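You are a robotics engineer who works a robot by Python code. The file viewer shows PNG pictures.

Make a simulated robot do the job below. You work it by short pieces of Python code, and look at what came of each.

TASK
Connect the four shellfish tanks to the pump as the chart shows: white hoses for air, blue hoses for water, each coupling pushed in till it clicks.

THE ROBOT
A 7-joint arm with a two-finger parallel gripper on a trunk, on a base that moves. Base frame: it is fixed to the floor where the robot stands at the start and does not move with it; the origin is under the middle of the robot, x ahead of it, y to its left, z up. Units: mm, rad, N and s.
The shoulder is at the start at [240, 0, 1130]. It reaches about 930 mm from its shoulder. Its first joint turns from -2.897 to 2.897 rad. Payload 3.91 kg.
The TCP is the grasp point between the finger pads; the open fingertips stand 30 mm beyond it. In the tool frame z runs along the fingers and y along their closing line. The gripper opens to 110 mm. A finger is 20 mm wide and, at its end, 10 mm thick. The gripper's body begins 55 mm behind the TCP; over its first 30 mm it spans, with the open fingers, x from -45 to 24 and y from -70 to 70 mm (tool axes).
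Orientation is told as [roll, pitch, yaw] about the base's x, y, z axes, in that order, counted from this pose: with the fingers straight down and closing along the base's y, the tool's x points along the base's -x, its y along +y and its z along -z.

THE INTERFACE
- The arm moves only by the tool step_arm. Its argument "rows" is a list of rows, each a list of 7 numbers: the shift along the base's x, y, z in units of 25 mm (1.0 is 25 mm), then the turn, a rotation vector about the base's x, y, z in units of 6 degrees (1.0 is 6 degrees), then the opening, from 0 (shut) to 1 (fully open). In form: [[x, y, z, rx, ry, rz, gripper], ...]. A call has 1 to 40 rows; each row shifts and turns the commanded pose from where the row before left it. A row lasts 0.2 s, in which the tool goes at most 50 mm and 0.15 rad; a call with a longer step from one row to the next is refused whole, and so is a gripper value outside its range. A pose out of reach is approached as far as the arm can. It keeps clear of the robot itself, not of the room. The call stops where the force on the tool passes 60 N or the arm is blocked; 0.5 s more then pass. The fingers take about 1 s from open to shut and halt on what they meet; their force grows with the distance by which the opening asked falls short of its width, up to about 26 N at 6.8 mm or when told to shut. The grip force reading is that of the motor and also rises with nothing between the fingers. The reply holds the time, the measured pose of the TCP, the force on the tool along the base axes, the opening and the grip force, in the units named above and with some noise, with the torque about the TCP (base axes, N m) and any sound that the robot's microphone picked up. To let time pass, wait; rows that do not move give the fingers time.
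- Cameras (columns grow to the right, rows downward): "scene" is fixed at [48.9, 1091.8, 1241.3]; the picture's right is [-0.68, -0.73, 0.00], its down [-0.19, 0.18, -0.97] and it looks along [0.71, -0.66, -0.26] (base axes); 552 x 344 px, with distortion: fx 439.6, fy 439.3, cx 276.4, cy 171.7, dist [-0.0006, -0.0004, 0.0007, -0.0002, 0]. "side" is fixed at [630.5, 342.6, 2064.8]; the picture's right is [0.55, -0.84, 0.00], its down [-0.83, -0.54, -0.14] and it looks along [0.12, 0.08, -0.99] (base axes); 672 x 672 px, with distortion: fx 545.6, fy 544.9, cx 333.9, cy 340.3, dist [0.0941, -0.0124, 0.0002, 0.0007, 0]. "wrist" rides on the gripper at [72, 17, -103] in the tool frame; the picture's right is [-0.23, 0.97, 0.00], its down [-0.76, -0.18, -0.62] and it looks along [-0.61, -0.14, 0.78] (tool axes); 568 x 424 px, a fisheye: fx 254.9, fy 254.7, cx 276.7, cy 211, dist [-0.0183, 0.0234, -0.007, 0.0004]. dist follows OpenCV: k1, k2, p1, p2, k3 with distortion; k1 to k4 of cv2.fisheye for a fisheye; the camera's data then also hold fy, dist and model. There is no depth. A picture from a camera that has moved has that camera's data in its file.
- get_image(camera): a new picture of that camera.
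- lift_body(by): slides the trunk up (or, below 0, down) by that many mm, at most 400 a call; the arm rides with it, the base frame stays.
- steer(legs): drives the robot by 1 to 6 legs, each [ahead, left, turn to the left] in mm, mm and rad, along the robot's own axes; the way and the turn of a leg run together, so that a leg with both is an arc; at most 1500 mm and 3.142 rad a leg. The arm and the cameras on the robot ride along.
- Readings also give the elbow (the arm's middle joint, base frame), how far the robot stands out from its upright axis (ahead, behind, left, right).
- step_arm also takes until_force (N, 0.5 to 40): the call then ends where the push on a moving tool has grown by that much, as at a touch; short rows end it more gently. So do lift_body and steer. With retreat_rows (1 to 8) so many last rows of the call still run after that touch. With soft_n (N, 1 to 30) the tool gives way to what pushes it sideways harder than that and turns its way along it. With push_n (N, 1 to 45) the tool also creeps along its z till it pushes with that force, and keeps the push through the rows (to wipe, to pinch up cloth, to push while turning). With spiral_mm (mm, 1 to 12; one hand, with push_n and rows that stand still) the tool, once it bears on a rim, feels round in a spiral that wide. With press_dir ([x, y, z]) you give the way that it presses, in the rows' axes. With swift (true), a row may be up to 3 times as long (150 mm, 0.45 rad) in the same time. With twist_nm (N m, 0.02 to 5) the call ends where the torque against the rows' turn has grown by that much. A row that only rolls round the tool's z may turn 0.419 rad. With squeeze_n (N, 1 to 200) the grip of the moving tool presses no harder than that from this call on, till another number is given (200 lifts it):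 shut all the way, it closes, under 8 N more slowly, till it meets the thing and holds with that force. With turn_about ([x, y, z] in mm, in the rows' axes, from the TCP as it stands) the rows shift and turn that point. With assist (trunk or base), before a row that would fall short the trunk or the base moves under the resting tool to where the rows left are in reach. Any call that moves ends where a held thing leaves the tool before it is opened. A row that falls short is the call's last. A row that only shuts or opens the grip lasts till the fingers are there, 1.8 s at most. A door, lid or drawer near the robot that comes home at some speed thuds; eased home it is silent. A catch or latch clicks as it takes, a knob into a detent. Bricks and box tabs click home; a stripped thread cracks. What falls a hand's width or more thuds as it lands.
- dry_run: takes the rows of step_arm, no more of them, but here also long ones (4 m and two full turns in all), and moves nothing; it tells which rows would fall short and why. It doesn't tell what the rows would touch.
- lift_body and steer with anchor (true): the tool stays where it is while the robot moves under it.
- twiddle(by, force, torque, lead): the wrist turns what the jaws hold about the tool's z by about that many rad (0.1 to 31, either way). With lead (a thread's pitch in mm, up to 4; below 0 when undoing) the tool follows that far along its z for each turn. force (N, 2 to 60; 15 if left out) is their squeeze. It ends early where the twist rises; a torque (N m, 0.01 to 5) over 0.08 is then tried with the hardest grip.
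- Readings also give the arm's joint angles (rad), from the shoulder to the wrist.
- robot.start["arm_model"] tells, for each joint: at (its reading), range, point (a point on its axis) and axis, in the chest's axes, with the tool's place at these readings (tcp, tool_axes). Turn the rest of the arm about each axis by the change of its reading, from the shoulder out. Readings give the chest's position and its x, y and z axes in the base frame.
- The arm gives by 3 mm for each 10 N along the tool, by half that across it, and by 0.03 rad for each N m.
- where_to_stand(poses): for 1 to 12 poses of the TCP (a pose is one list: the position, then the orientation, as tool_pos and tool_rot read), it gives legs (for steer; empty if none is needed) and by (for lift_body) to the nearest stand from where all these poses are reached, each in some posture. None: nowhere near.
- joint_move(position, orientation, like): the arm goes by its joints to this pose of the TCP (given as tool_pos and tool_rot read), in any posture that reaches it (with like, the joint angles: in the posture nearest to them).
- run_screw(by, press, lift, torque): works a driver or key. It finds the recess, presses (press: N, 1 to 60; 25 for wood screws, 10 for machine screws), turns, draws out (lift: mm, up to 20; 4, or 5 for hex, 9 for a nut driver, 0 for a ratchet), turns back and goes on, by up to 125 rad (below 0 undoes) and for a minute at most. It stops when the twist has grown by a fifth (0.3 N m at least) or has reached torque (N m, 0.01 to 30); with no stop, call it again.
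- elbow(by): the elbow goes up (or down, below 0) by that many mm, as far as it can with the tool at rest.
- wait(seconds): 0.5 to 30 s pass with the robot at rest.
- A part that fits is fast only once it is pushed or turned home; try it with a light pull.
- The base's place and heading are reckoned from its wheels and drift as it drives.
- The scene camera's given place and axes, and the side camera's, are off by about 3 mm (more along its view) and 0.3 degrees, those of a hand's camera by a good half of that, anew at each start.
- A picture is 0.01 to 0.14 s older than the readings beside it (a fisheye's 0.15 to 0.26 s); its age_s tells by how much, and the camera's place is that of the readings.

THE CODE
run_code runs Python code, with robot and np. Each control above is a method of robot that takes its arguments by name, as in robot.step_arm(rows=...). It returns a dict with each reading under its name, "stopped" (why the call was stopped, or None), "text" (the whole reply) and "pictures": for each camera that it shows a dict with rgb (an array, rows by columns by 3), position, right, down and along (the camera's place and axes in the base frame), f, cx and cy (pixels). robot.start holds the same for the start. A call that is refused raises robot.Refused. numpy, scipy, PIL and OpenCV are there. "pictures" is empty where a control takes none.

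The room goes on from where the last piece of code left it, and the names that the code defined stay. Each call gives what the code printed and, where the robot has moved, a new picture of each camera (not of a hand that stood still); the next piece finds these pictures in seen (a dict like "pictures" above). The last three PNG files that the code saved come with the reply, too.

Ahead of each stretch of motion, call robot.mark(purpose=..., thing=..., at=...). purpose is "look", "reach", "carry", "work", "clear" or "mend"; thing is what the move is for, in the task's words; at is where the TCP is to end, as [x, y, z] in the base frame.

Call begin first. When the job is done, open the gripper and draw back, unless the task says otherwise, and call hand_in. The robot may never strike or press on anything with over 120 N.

Request:
begin()

```text
The code runs in /workdir/runs/start0.
t: 0.0
tool_pos: [524.6, -113.7, 1156.1]
tool_rot: [0.0, 0.0, -0.001]
ft_force: [0.2, 0.6, 0.4]
wrist_torque: [0.03, 0.02, 0.01]
gripper_width: 110.1
grasp_force: 0.1
joint angles: [1.491, 1.719, -0.923, 2.224, -1.025, 1.965, -2.246]
elbow: [298.5, -349.5, 1204.8]
trunk travel left (down, up): [-645.0, 37.0]
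robot x, y, heading: [-1.2, 2.1, -0.002]
stands out: [574.0, 340.0, 340.0, 419.0]
chest position: [139.7, -0.2, 1131.6]
chest axes: [[1.0, 0.0, 0.0], [0.0, 1.0, 0.0], [0.0, 0.0, 1.0]]
at 0 s; pictures: scene, wrist, side
```

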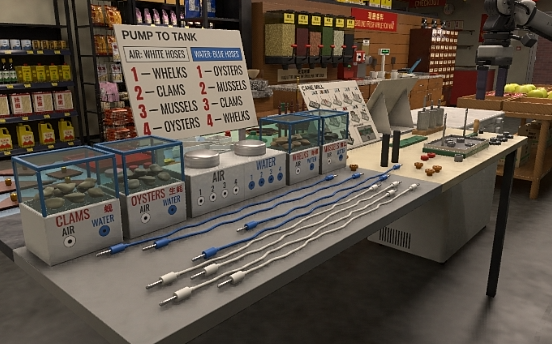

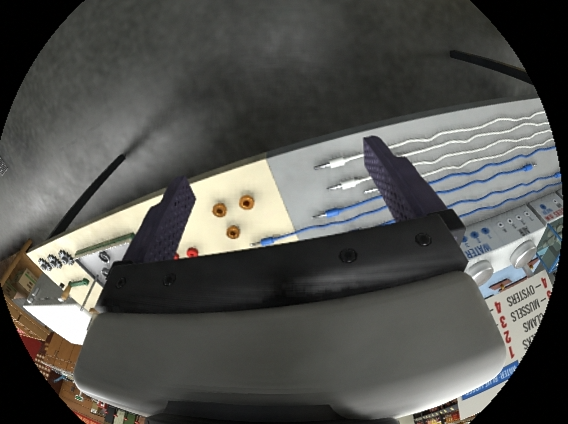

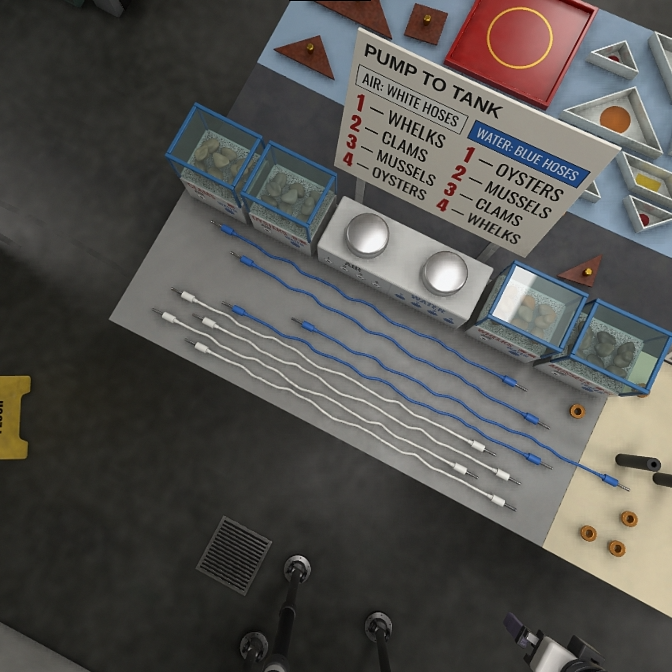

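```python
import numpy as np, cv2, os
from PIL import Image
print(robot.start.keys())
for k,v in robot.start.items():
    if k!='pictures': print(k, v)
for c,p in robot.start['pictures'].items():
    print(c, {k:(v if k!='rgb' else v.shape) for k,v in p.items()})
P0=robot.start['pictures']
def up(img,box,s,name):
    x0,y0,x1,y1=box
    im=cv2.resize(img[y0:y1,x0:x1],None,fx=s,fy=s,interpolation=cv2.INTER_CUBIC)
    Image.fromarray(im).save(name)
up(P0['scene']['rgb'],(0,20,440,320),3,'a.png')
up(P0['side']['rgb'],(100,90,672,560),2.5,'b.png')
print([m for m in dir(robot) if not m.startswith('_')])
```

```text
dict_keys(['stopped', 'text', 't', 'tool_pos', 'tool_rot', 'ft_force', 'wrist_torque', 'gripper_width', 'grasp_force', 'joint angles', 'elbow', 'trunk travel left (down, up)', 'robot x, y, heading', 'stands out', 'chest position', 'chest axes', 'pictures', 'arm_model'])
stopped None
text t: 0.0
tool_pos: [524.6, -113.7, 1156.1]
tool_rot: [0.0, 0.0, -0.001]
ft_force: [0.2, 0.6, 0.4]
wrist_torque: [0.03, 0.02, 0.01]
gripper_width: 110.1
grasp_force: 0.1
joint angles: [1.491, 1.719, -0.923, 2.224, -1.025, 1.965, -2.246]
elbow: [298.5, -349.5, 1204.8]
trunk travel left (down, up): [-645.0, 37.0]
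robot x, y, heading: [-1.2, 2.1, -0.002]
stands out: [574.0, 340.0, 340.0, 419.0]
chest position: [139.7, -0.2, 1131.6]
chest axes: [[1.0, 0.0, 0.0], [0.0, 1.0, 0.0], [0.0, 0.0, 1.0]]
t 0.0
tool_pos [524.6, -113.7, 1156.1]
tool_rot [0.0, 0.0, -0.001]
ft_force [0.2, 0.6, 0.4]
wrist_torque [0.03, 0.02, 0.01]
gripper_width 110.1
grasp_force 0.1
joint angles [1.491, 1.719, -0.923, 2.224, -1.025, 1.965, -2.246]
elbow [298.5, -349.5, 1204.8]
trunk travel left (down, up) [-645.0, 37.0]
robot x, y, heading [-1.2, 2.1, -0.002]
stands out [574.0, 340.0, 340.0, 419.0]
chest position [139.7, -0.2, 1131.6]
chest axes [[1.0, 0.0, 0.0], [0.0, 1.0, 0.0], [0.0, 0.0, 1.0]]
arm_model {'at': [1.48964, 1.71915, -0.92241, 2.22337, -1.02381, 1.96576, -2.24554], 'range': [[-2.86234, 2.86234], [-1.15192, 2.16421], [-2.56563, 2.56563], [0.03491, 2.56563], [-2.86234, 2.86234], [-2.00713, 2.00713], [-3.00197, 3.00197]], 'point': [[100.0, 0.0, 100.0], [100.0, 0.0, 0.0], [108.7, -106.5, 16.0], [156.6, -349.5, 74.3], [242.2, -290.8, 135.6], [383.4, -114.4, 229.8], [383.4, -114.4, 159.8]], 'axis': [[0.0, 0.0, -1.0], [-0.9967, -0.0811, 0.0], [0.0802, -0.9858, 0.1479], [-0.6114, 0.0685, 0.7883], [0.5768, 0.7206, 0.3848], [-0.7807, 0.6249, 0.0], [0.0, 0.0001, -1.0]], 'slides': [False, False, False, False, False, False, False], 'tcp': [383.4, -114.4, 24.8], 'tool_axes': [[-1.0, 0.0002, 0.0], [0.0002, 1.0, 0.0001], [0.0, 0.0001, -1.0]]}
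scene {'position': array([  48.9, 1091.8, 1241.3]), 'right': array([-0.68  , -0.7332,  0.    ]), 'down': array([-0.1912,  0.1773, -0.9654]), 'along': array([ 0.7079, -0.6564, -0.2607]), 'f': 439.6, 'cx': 276.4, 'cy': 171.7, 'fy': 439.3, 'dist': array([-0.0006, -0.0004,  0.0007, -0.0002,  0.    ]), 'model': 'radial', 'age_s': 0.035, 'rgb': (344, 552, 3)}
wrist {'position': array([ 450.2,  -96.3, 1259.3]), 'right': array([ 2.278e-01,  9.737e-01, -9.000e-04]), 'down': array([ 0.7617, -0.1777,  0.6231]), 'along': array([ 0.6065, -0.1427, -0.7821]), 'f': 254.9, 'cx': 276.7, 'cy': 211.0, 'fy': 254.7, 'dist': array([-0.0183,  0.0234, -0.007 ,  0.0004]), 'model': 'fisheye', 'age_s': 0.172, 'rgb': (424, 568, 3)}
side {'position': array([ 630.5,  342.6, 2064.8]), 'right': array([ 0.5459, -0.8379,  0.    ]), 'down': array([-0.8291, -0.5402, -0.144 ]), 'along': array([ 0.1206,  0.0786, -0.9896]), 'f': 545.6, 'cx': 333.9, 'cy': 340.3, 'fy': 544.9, 'dist': array([ 0.0941, -0.0124,  0.0002,  0.0007,  0.    ]), 'model': 'radial', 'age_s': 0.03, 'rgb': (672, 672, 3)}
['Refused', 'start']
at 0 s; pictures: a.png, b.png
```

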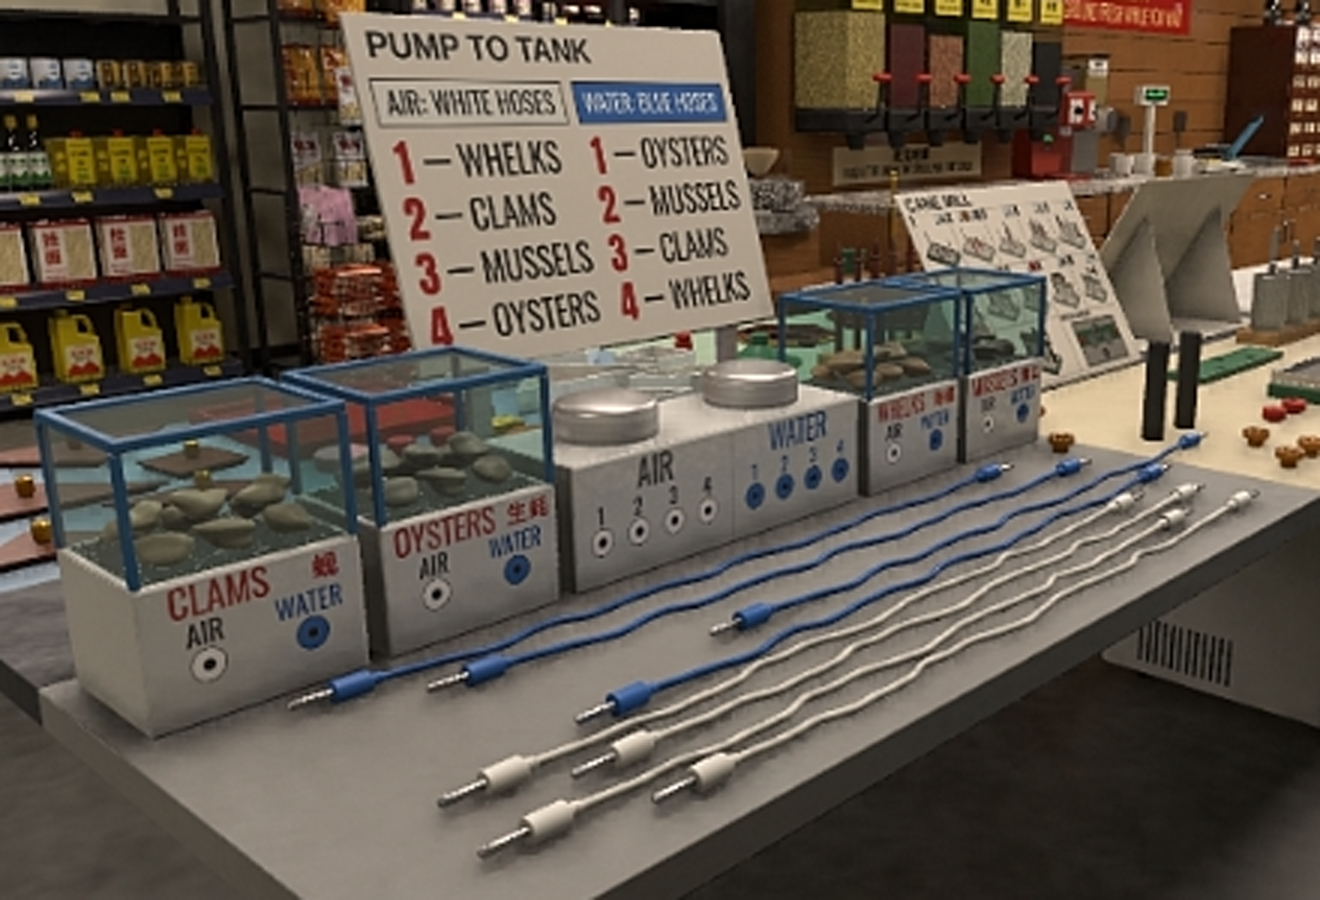

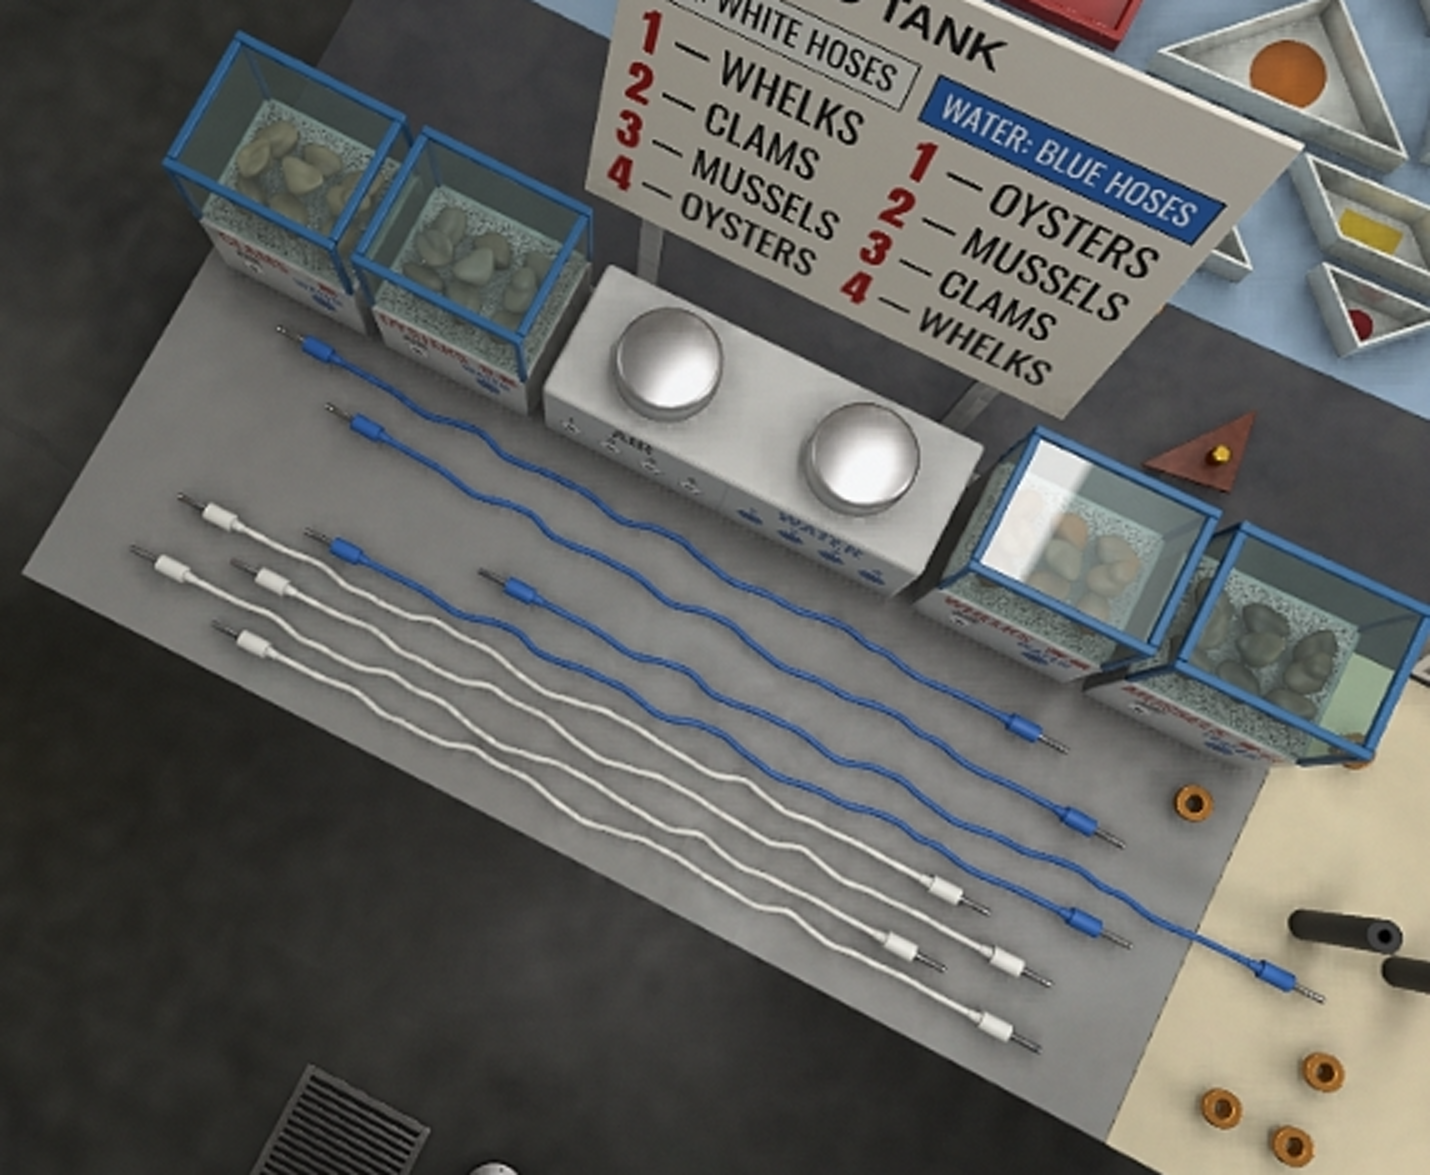

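```python
from scipy.spatial.transform import Rotation as Rot
from scipy.optimize import least_squares
np.set_printoptions(precision=2,suppress=True,linewidth=160)
def camR(c):
    R=np.array([c['right'],c['down'],c['along']],float)
    U,_,Vt=np.linalg.svd(R); return U@Vt
def proj(c,P):
    P=np.atleast_2d(np.array(P,float))
    q=(P-c['position'])@camR(c).T
    d=c['dist']
    if c['model']=='fisheye':
        r=np.hypot(q[:,0],q[:,1]); th=np.arctan2(r,q[:,2])
        td=th*(1+d[0]*th**2+d[1]*th**4+d[2]*th**6+d[3]*th**8)
        x=q[:,0]/np.maximum(r,1e-9)*td; y=q[:,1]/np.maximum(r,1e-9)*td
    else:
        a=q[:,0]/q[:,2]; b=q[:,1]/q[:,2]; r2=a*a+b*b
        k=1+d[0]*r2+d[1]*r2**2+d[4]*r2**3
        x=a*k+2*d[2]*a*b+d[3]*(r2+2*a*a); y=b*k+d[2]*(r2+2*b*b)+2*d[3]*a*b
    return np.stack([c['f']*x+c['cx'],c['fy']*y+c['cy']],1)
def ray(c,uv):
    x=(uv[0]-c['cx'])/c['f']; y=(uv[1]-c['cy'])/c['fy']; d=c['dist']
    if c['model']=='fisheye':
        td=np.hypot(x,y); th=td
        for i in range(30): th=td/(1+d[0]*th**2+d[1]*th**4+d[2]*th**6+d[3]*th**8)
        v=np.array([x/max(td,1e-9)*np.sin(th),y/max(td,1e-9)*np.sin(th),np.cos(th)])
    else:
        a,b=x,y
        for i in range(30):
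            r2=a*a+b*b;k=1+d[0]*r2+d[1]*r2**2+d[4]*r2**3
            a=(x-2*d[2]*a*b-d[3]*(r2+2*a*a))/k; b=(y-d[2]*(r2+2*b*b)-2*d[3]*a*b)/k
        v=np.array([a,b,1.]);v/=np.linalg.norm(v)
    return camR(c).T@v
def onz(c,uv,z):
    r=ray(c,uv); return c['position']+r*(z-c['position'][2])/r[2]
def onplane(c,uv,p0,n):
    r=ray(c,uv); return c['position']+r*((np.array(p0)-c['position'])@n)/(r@n)
def tri(obs):
    A=np.zeros((3,3));b=np.zeros(3)
    for c,uv in obs:
        r=ray(c,uv);M=np.eye(3)-np.outer(r,r);A+=M;b+=M@c['position']
    p=np.linalg.solve(A,b)
    return p,[ (proj(c,p)[0]-np.array(uv)).round(2) for c,uv in obs]
def grab(cam,n=1):
    ims=[];cs=[]
    for i in range(n):
        c=robot.get_image(camera=cam)['pictures'][cam]; ims.append(c['rgb'].astype(np.float32)); cs.append(c)
    c=dict(c); c['rgb']=np.clip(np.mean(ims,0)+.5,0,255).astype(np.uint8); c['flt']=np.mean(ims,0)
    for k in ['position','right','down','along']: c[k]=np.mean([x[k] for x in cs],0)
    return c
def crop(c,box,s,name=None,pts=None,grid=10):
    x0,y0,x1,y1=[int(v) for v in box]
    img=c['rgb']
    M=np.array([[s,0,-x0*s+(s-1)/2],[0,s,-y0*s+(s-1)/2]],float)
    im=cv2.warpAffine(img,M,(int((x1-x0)*s),int((y1-y0)*s)),flags=cv2.INTER_CUBIC)
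    if grid:
        for x in range((x0//grid+1)*grid,x1,grid):
            X=int((x-x0)*s+(s-1)/2); cv2.line(im,(X,0),(X,6),(255,255,0),1); cv2.putText(im,str(x),(X-12,18),0,0.35,(255,255,0),1)
        for y in range((y0//grid+1)*grid,y1,grid):
            Y=int((y-y0)*s+(s-1)/2); cv2.line(im,(0,Y),(6,Y),(255,255,0),1); cv2.putText(im,str(y),(8,Y+4),0,0.35,(255,255,0),1)
    if pts is not None:
        for u,v in pts:
            X=int(round((u-x0)*s+(s-1)/2));Y=int(round((v-y0)*s+(s-1)/2))
            cv2.drawMarker(im,(X,Y),(255,0,255),cv2.MARKER_CROSS,9,1)
    if name: Image.fromarray(im).save(name)
    return im
SC0=grab('scene',6);SD0=grab('side',6);WR0=grab('wrist',4)
crop(SC0,(10,150,200,315),7,'a.png')
crop(SC0,(180,110,430,240),6,'b.png')
crop(WR0,(230,80,568,330),4,'c.png',grid=20)
print(robot.get_image(camera='side')['text'])
```

```text
taken
at 0 s; pictures: a.png, b.png, c.png
```

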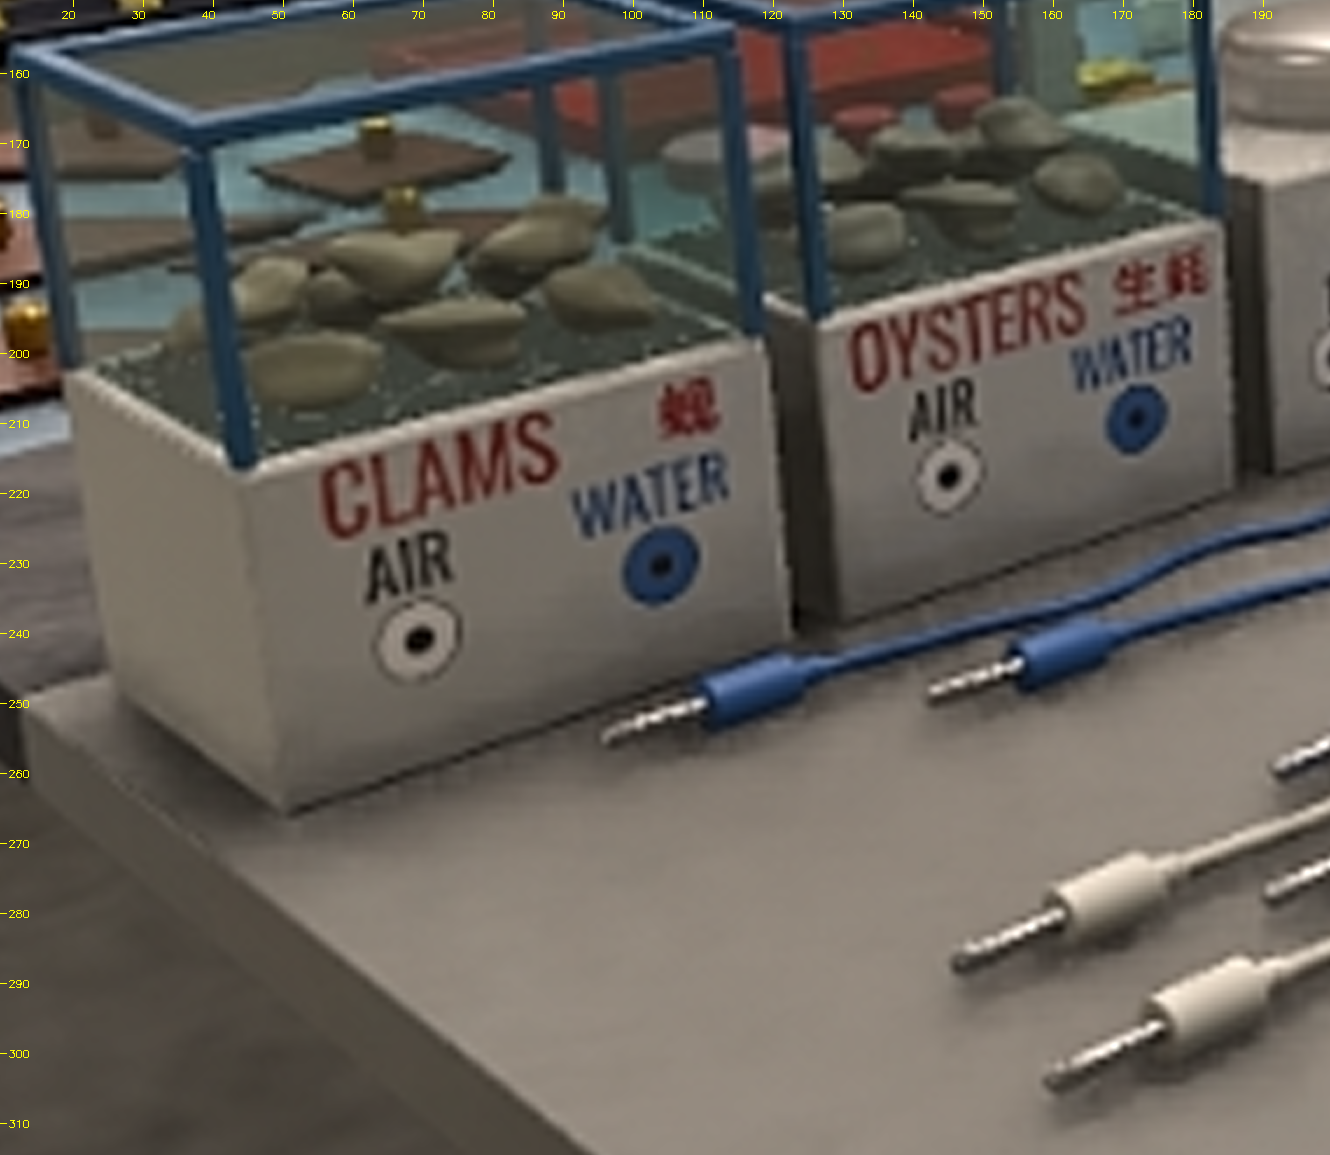

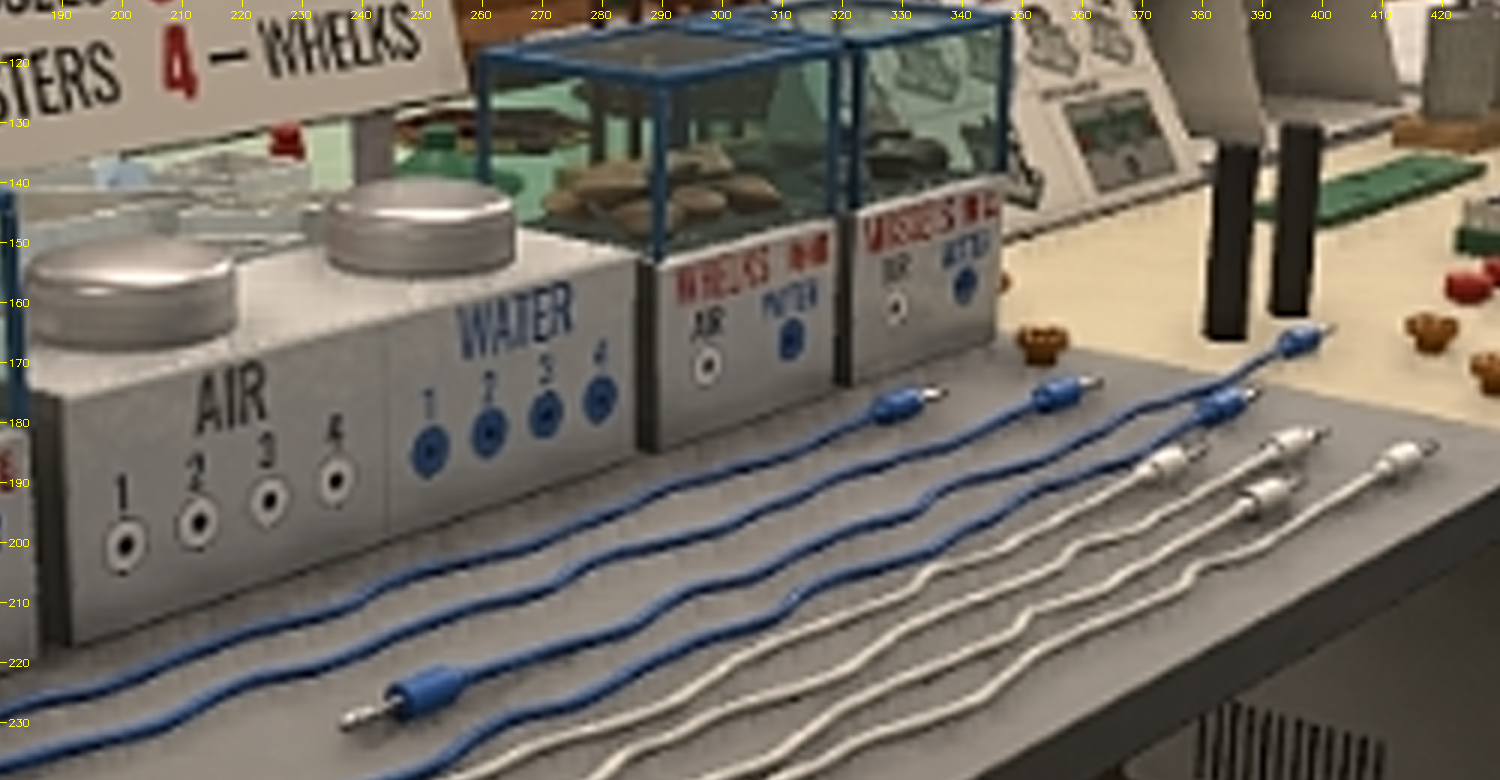

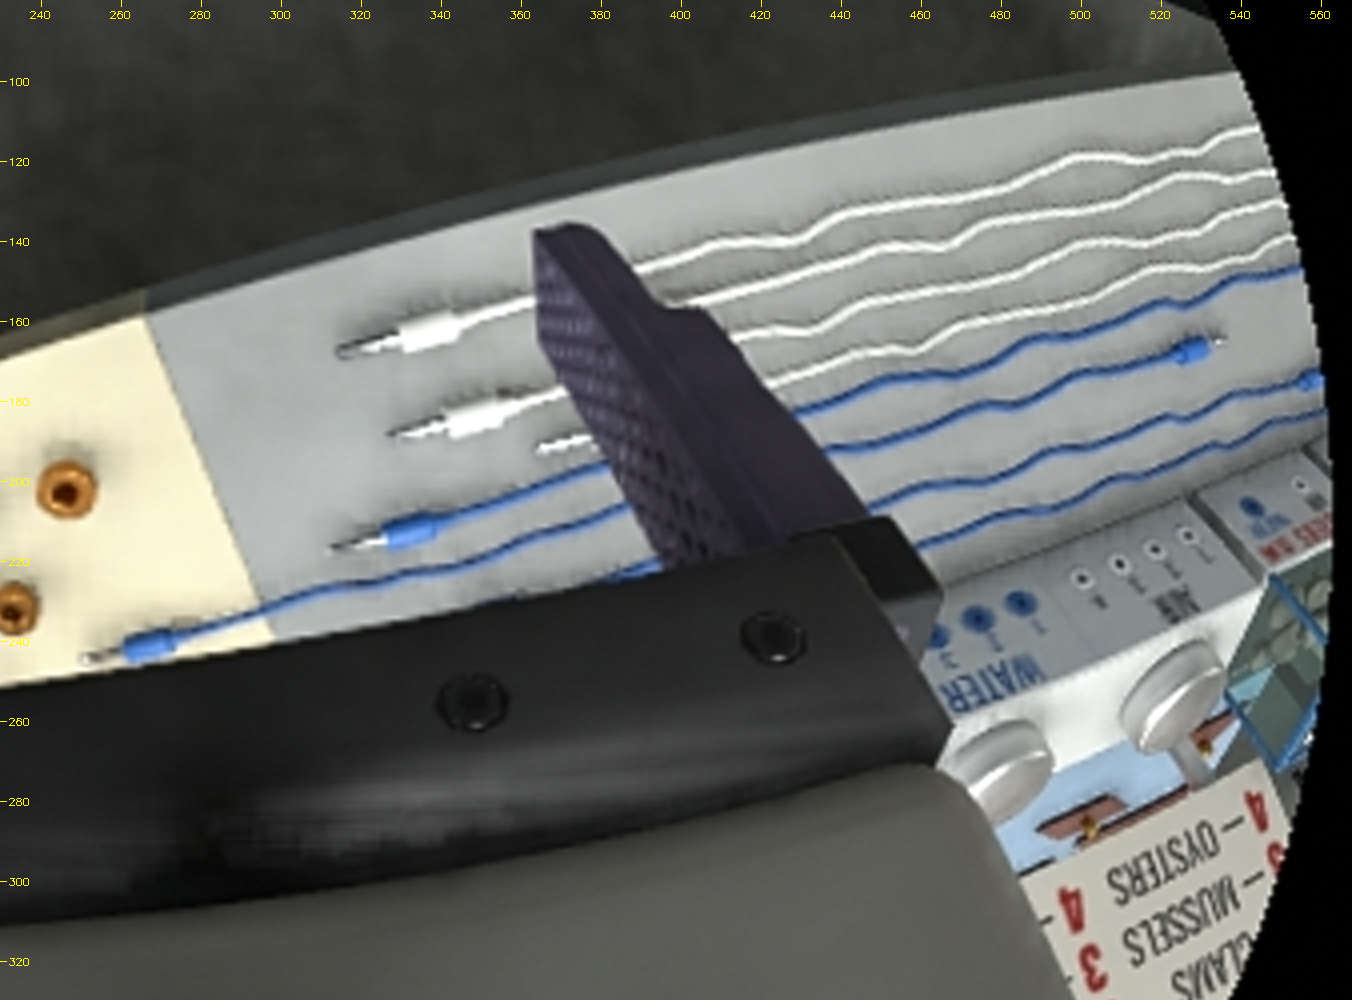

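```python
crop(SD0,(140,190,350,370),6,'a.png')
crop(SD0,(430,310,650,530),6,'b.png')
crop(SC0,(130,215,290,315),8,'c.png')
```

```text
at 0 s; pictures: a.png, b.png, c.png
```

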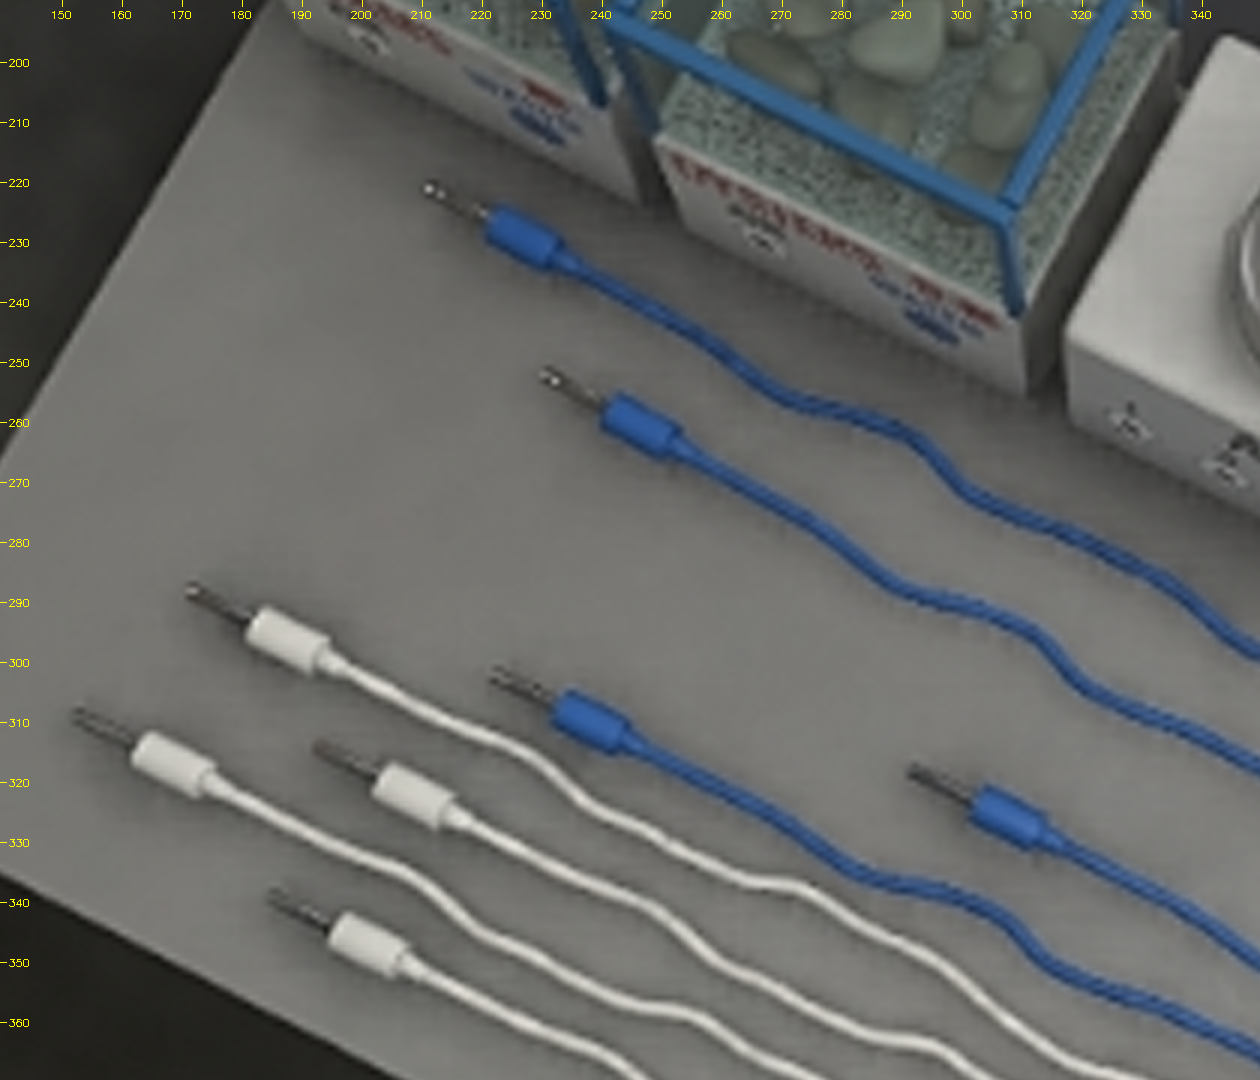

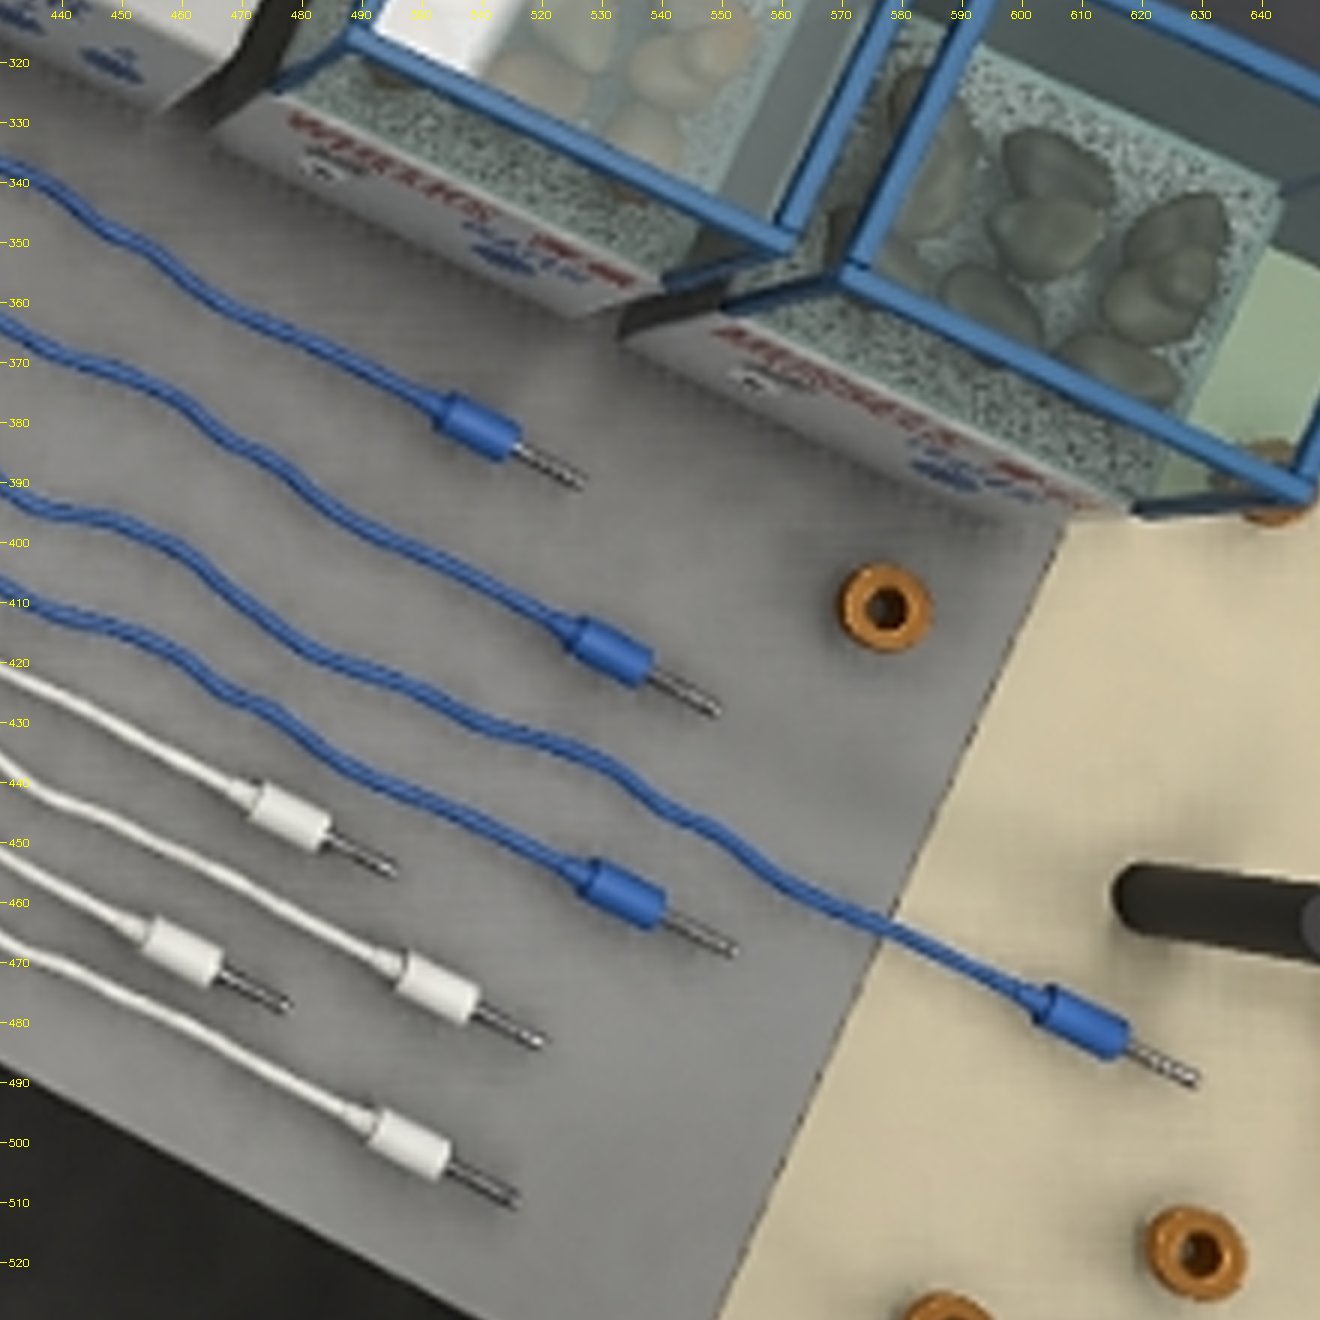

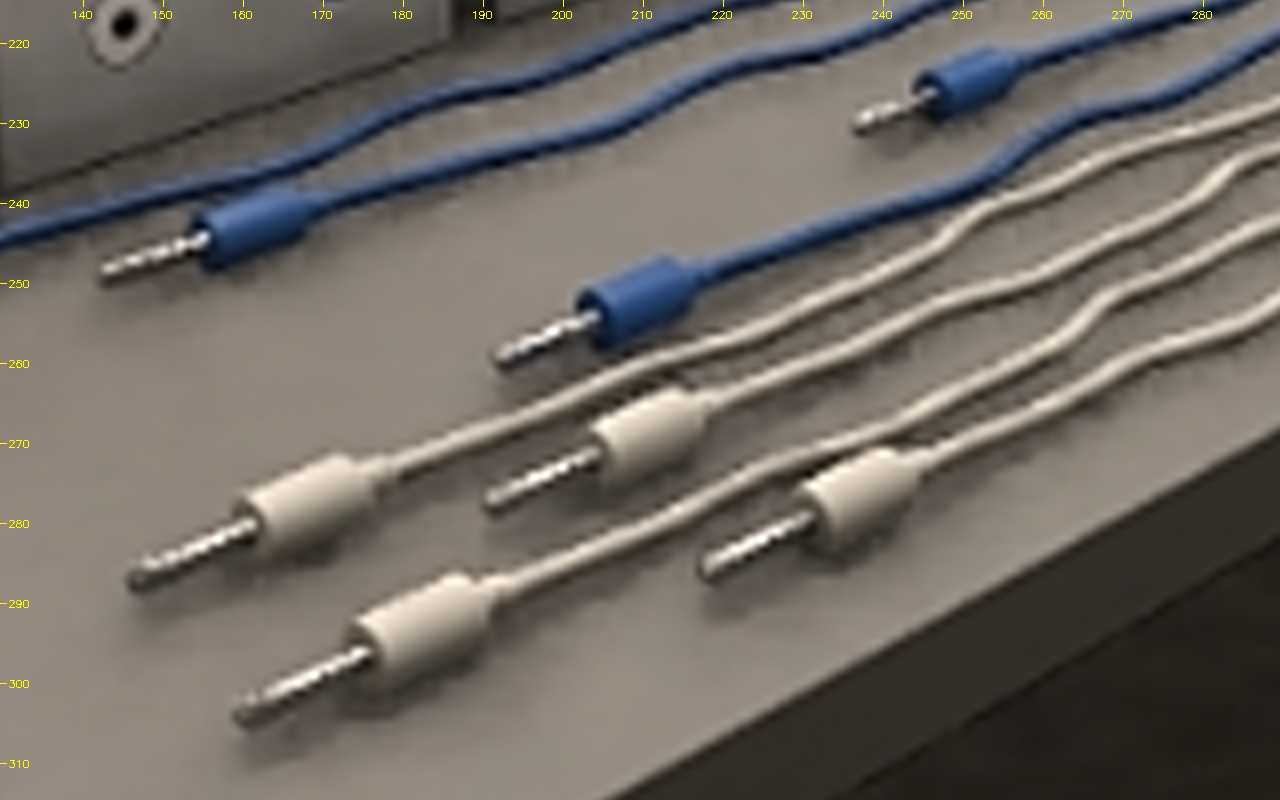

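```python
def px(box,s,X,Y): return (box[0]+(X-(s-1)/2)/s, box[1]+(Y-(s-1)/2)/s)
sA=lambda X,Y:px((140,190),6,X,Y); sB=lambda X,Y:px((430,310),6,X,Y)
cA=lambda X,Y:px((10,150),7,X,Y); cB=lambda X,Y:px((180,110),6,X,Y); cC=lambda X,Y:px((130,215),8,X,Y)
wA=lambda X,Y:px((230,80),4,X,Y)
obs={
'B1L':[(SD0,sA(524,238)),(SC0,cA(755,692))],
'B2L':[(SD0,sA(641,426)),(SC0,cC(254,228))],
'B3L':[(SD0,sA(1009,817)),(SC0,cC(966,82))],
'B4L':[(SD0,sA(592,721)),(SC0,cC(638,302))],
'W1L':[(SD0,sA(288,640)),(SC0,cC(303,503))],
'W2L':[(SD0,sA(413,796)),(SC0,cC(648,436))],
'W3L':[(SD0,sA(173,765)),(SC0,cC(420,625))],
'W4L':[(SD0,sA(369,944)),(SC0,cC(858,496))],
'B1R':[(SD0,sB(479,427)),(SC0,cB(898,405))],
'B2R':[(SD0,sB(612,652)),(SC0,cB(1057,395))],
'B3R':[(SD0,sB(1082,1022)),(SC0,cB(1300,341)),(WR0,wA(149,645))],
'B4R':[(SD0,sB(623,894)),(SC0,cB(1221,405)),(WR0,wA(411,529))],
'W1R':[(SD0,sB(290,819)),(SC0,cB(1168,463))],
'W2R':[(SD0,sB(438,987)),(SC0,cB(1294,442)),(WR0,wA(478,417))],
'W3R':[(SD0,sB(182,951)),(SC0,cB(1268,495))],
'W4R':[(SD0,sB(410,1144)),(SC0,cB(1401,458)),(WR0,wA(430,332))],
'W3Ltip':[(SD0,sA(73,713)),(SC0,cC(238,716))],
'W1Ltip':[(SD0,sA(186,588)),(SC0,cC(132,583))],
'clA':[(SD0,sA(370,40)),(SC0,cA(418,639))],
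'clW':[(SD0,sA(538,127)),(SC0,cA(661,565))],
'oyA':[(SD0,sA(764,238)),(SC0,cA(949,477))],
'oyW':[(SD0,sA(931,326)),(SC0,cA(1136,418))],
'A1':[(SD0,sA(1131,425)),(SC0,cB(125,545)),(WR0,wA(1188,536))],
'A2':[(SD0,sA(1227,473)),(SC0,cB(199,522)),(WR0,wA(1155,549))],
'P4':[(SD0,sB(113,66)),(SC0,cB(601,398))],
'whA':[(SD0,sB(323,170)),(SC0,cB(708,366))],
'whW':[(SD0,sB(505,261)),(SC0,cB(791,339))],
'muA':[(SD0,sB(755,381)),(SC0,cB(896,307))],
'muW':[(SD0,sB(945,475)),(SC0,cB(965,285))],
'oy_br':[(SD0,sA(1028,392)),(SC0,cA(1234,490))],
'oy_tr':[(SD0,sA(1004,211)),(SC0,(182.2,122.5+20))],
'pump_tl':[(SD0,sA(1066,330)),(SC0,cB(64,396))],
'wh_bl':[(SD0,sB(215,128)),(SC0,cB(661,451))],
'wh_tl':[(SD0,sB(352,36)),(SC0,cB(661,76))],
'mu_tr':[(SD0,sB(1308,492)),(SC0,cB(1005,17))],
'bush':[(SD0,sB(885,607)),(SC0,cB(1042,333))],
}
T={}
for k,o in obs.items():
    p,e=tri(o);T[k]=p;print(k,p,e)
```

```text
B1L [856.23 778.23 866.43] [array([0.54, 1.12]), array([-1.36, -0.37])]
B2L [820.07 701.   866.  ] [array([0.38, 0.94]), array([-1.08, -0.26])]
B3L [771.54 503.75 865.77] [array([0.12, 0.5 ]), array([-0.5 , -0.08])]
B4L [716.87 653.19 865.67] [array([0.22, 0.69]), array([-0.81, -0.16])]
W1L [680.91 764.27 866.94] [array([0.22, 0.55]), array([-0.75, -0.16])]
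W2L [657.22 691.81 866.29] [array([0.27, 0.85]), array([-1.08, -0.21])]
W3L [619.4  772.25 867.13] [array([0.17, 0.46]), array([-0.66, -0.13])]
W4L [603.25 673.86 866.12] [array([0.19, 0.74]), array([-0.96, -0.16])]
B1R [909.68  68.85 865.57] [array([0.07, 0.46]), array([-0.32, -0.02])]
B2R [866.24 -10.35 864.82] [array([0.03, 0.19]), array([-0.13, -0.  ])]
B3R [ 842.8  -208.81  860.78] [array([0.36, 1.35]), array([0.2 , 0.96]), array([0.99, 1.77])]
B4R [793.45 -57.41 861.43] [array([0.1, 1.2]), array([0.41, 1.2 ]), array([1.08, 2.35])]
W1R [751.83  54.27 866.33] [array([0.06, 0.64]), array([-0.47, -0.  ])]
W2R [728.33 -19.5  864.45] [array([0.03, 1.87]), array([-0.34,  0.86]), array([0.79, 1.87])]
W3R [691.07  62.4  866.11] [array([0.06, 0.87]), array([-0.66,  0.  ])]
W4R [678.19 -37.65 863.88] [array([0.2 , 1.22]), array([0.19, 0.79]), array([1.03, 1.72])]
W3Ltip [615.6  814.62 865.99] [array([0.15, 0.35]), array([-0.53, -0.11])]
W1Ltip [676.4  806.81 866.29] [array([0.31, 0.7 ]), array([-1.  , -0.22])]
clA [882.14 857.1  898.1 ] [array([0.47, 0.81]), array([-1.04, -0.31])]
clW [888.95 787.54 897.56] [array([0.33, 0.65]), array([-0.77, -0.22])]
oyA [899.24 693.98 897.17] [array([0.39, 0.9 ]), array([-0.96, -0.27])]
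oyW [905.4  624.51 897.44] [array([0.22, 0.59]), array([-0.59, -0.15])]
A1 [915.66 540.52 891.01] [array([1.25, 1.32]), array([-0.33,  2.07]), array([1.3 , 1.49])]
A2 [919.33 501.45 890.91] [array([0.94, 1.34]), array([-0.19,  2.09]), array([1.22, 1.73])]
P4 [943.46 250.51 897.15] [array([0.1 , 0.51]), array([-0.39, -0.06])]
whA [951.81 168.26 896.55] [array([0.1 , 0.52]), array([-0.37, -0.04])]
whW [958.62  98.51 897.16] [array([0.05, 0.3 ]), array([-0.21, -0.02])]
muA [968.17   4.47 897.26] [array([0.12, 0.73]), array([-0.47, -0.03])]
muW [975.34 -65.01 897.34] [array([0.07, 0.43]), array([-0.26, -0.01])]
oy_br [911.82 587.36 860.95] [array([0.37, 1.07]), array([-1.05, -0.25])]
oy_tr [ 912.83  586.95 1047.37] [array([0.85, 2.22]), array([-1.93, -0.6 ])]
pump_tl [913.43 567.57 965.  ] [array([0.33, 0.94]), array([-0.85, -0.23])]
wh_bl [952.87 202.66 858.69] [array([0.24, 1.29]), array([-0.97, -0.13])]
wh_tl [ 951.    204.8  1048.26] [array([0.17, 0.85]), array([-0.56, -0.08])]
mu_tr [ 984.9  -103.43 1046.  ] [array([0.1 , 0.55]), array([-0.3 , -0.01])]
bush [929.62 -78.17 875.3 ] [array([0.07, 0.45]), array([-0.29, -0.01])]
at 0 s; pictures: none, as the robot has not moved
```

```python
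crop(SC0,(440,0,552,130),8,'a.png')
crop(SD0,(150,480,672,672),2.8,'b.png',grid=20)
crop(WR0,(0,0,568,424),2.5,'c.png',grid=20)
for uv in [(297,568),(378,625),(253,645),(235,555),(28,378),(28,458)]: print(uv,onz(SD0,uv,0))
for uv in [(109,319),(543,546),(607,397),(185,190)]: print(uv,onz(SD0,uv,858))
```

```text
(297, 568) [125.02 169.98   0.  ]
(378, 625) [ 127.   -167.91    0.  ]
(253, 645) [-160.17  160.68    0.  ]
(235, 555) [ 41.71 379.64   0.  ]
(28, 378) [ 148.15 1375.7     0.  ]
(28, 458) [ -79.19 1196.34    0.  ]
(109, 319) [545.61 882.06 858.  ]
(543, 546) [ 652.93 -158.76  858.  ]
(607, 397) [ 994.94 -121.2   858.  ]
(185, 190) [883.56 915.92 858.  ]
at 0 s; pictures: a.png, b.png, c.png
```

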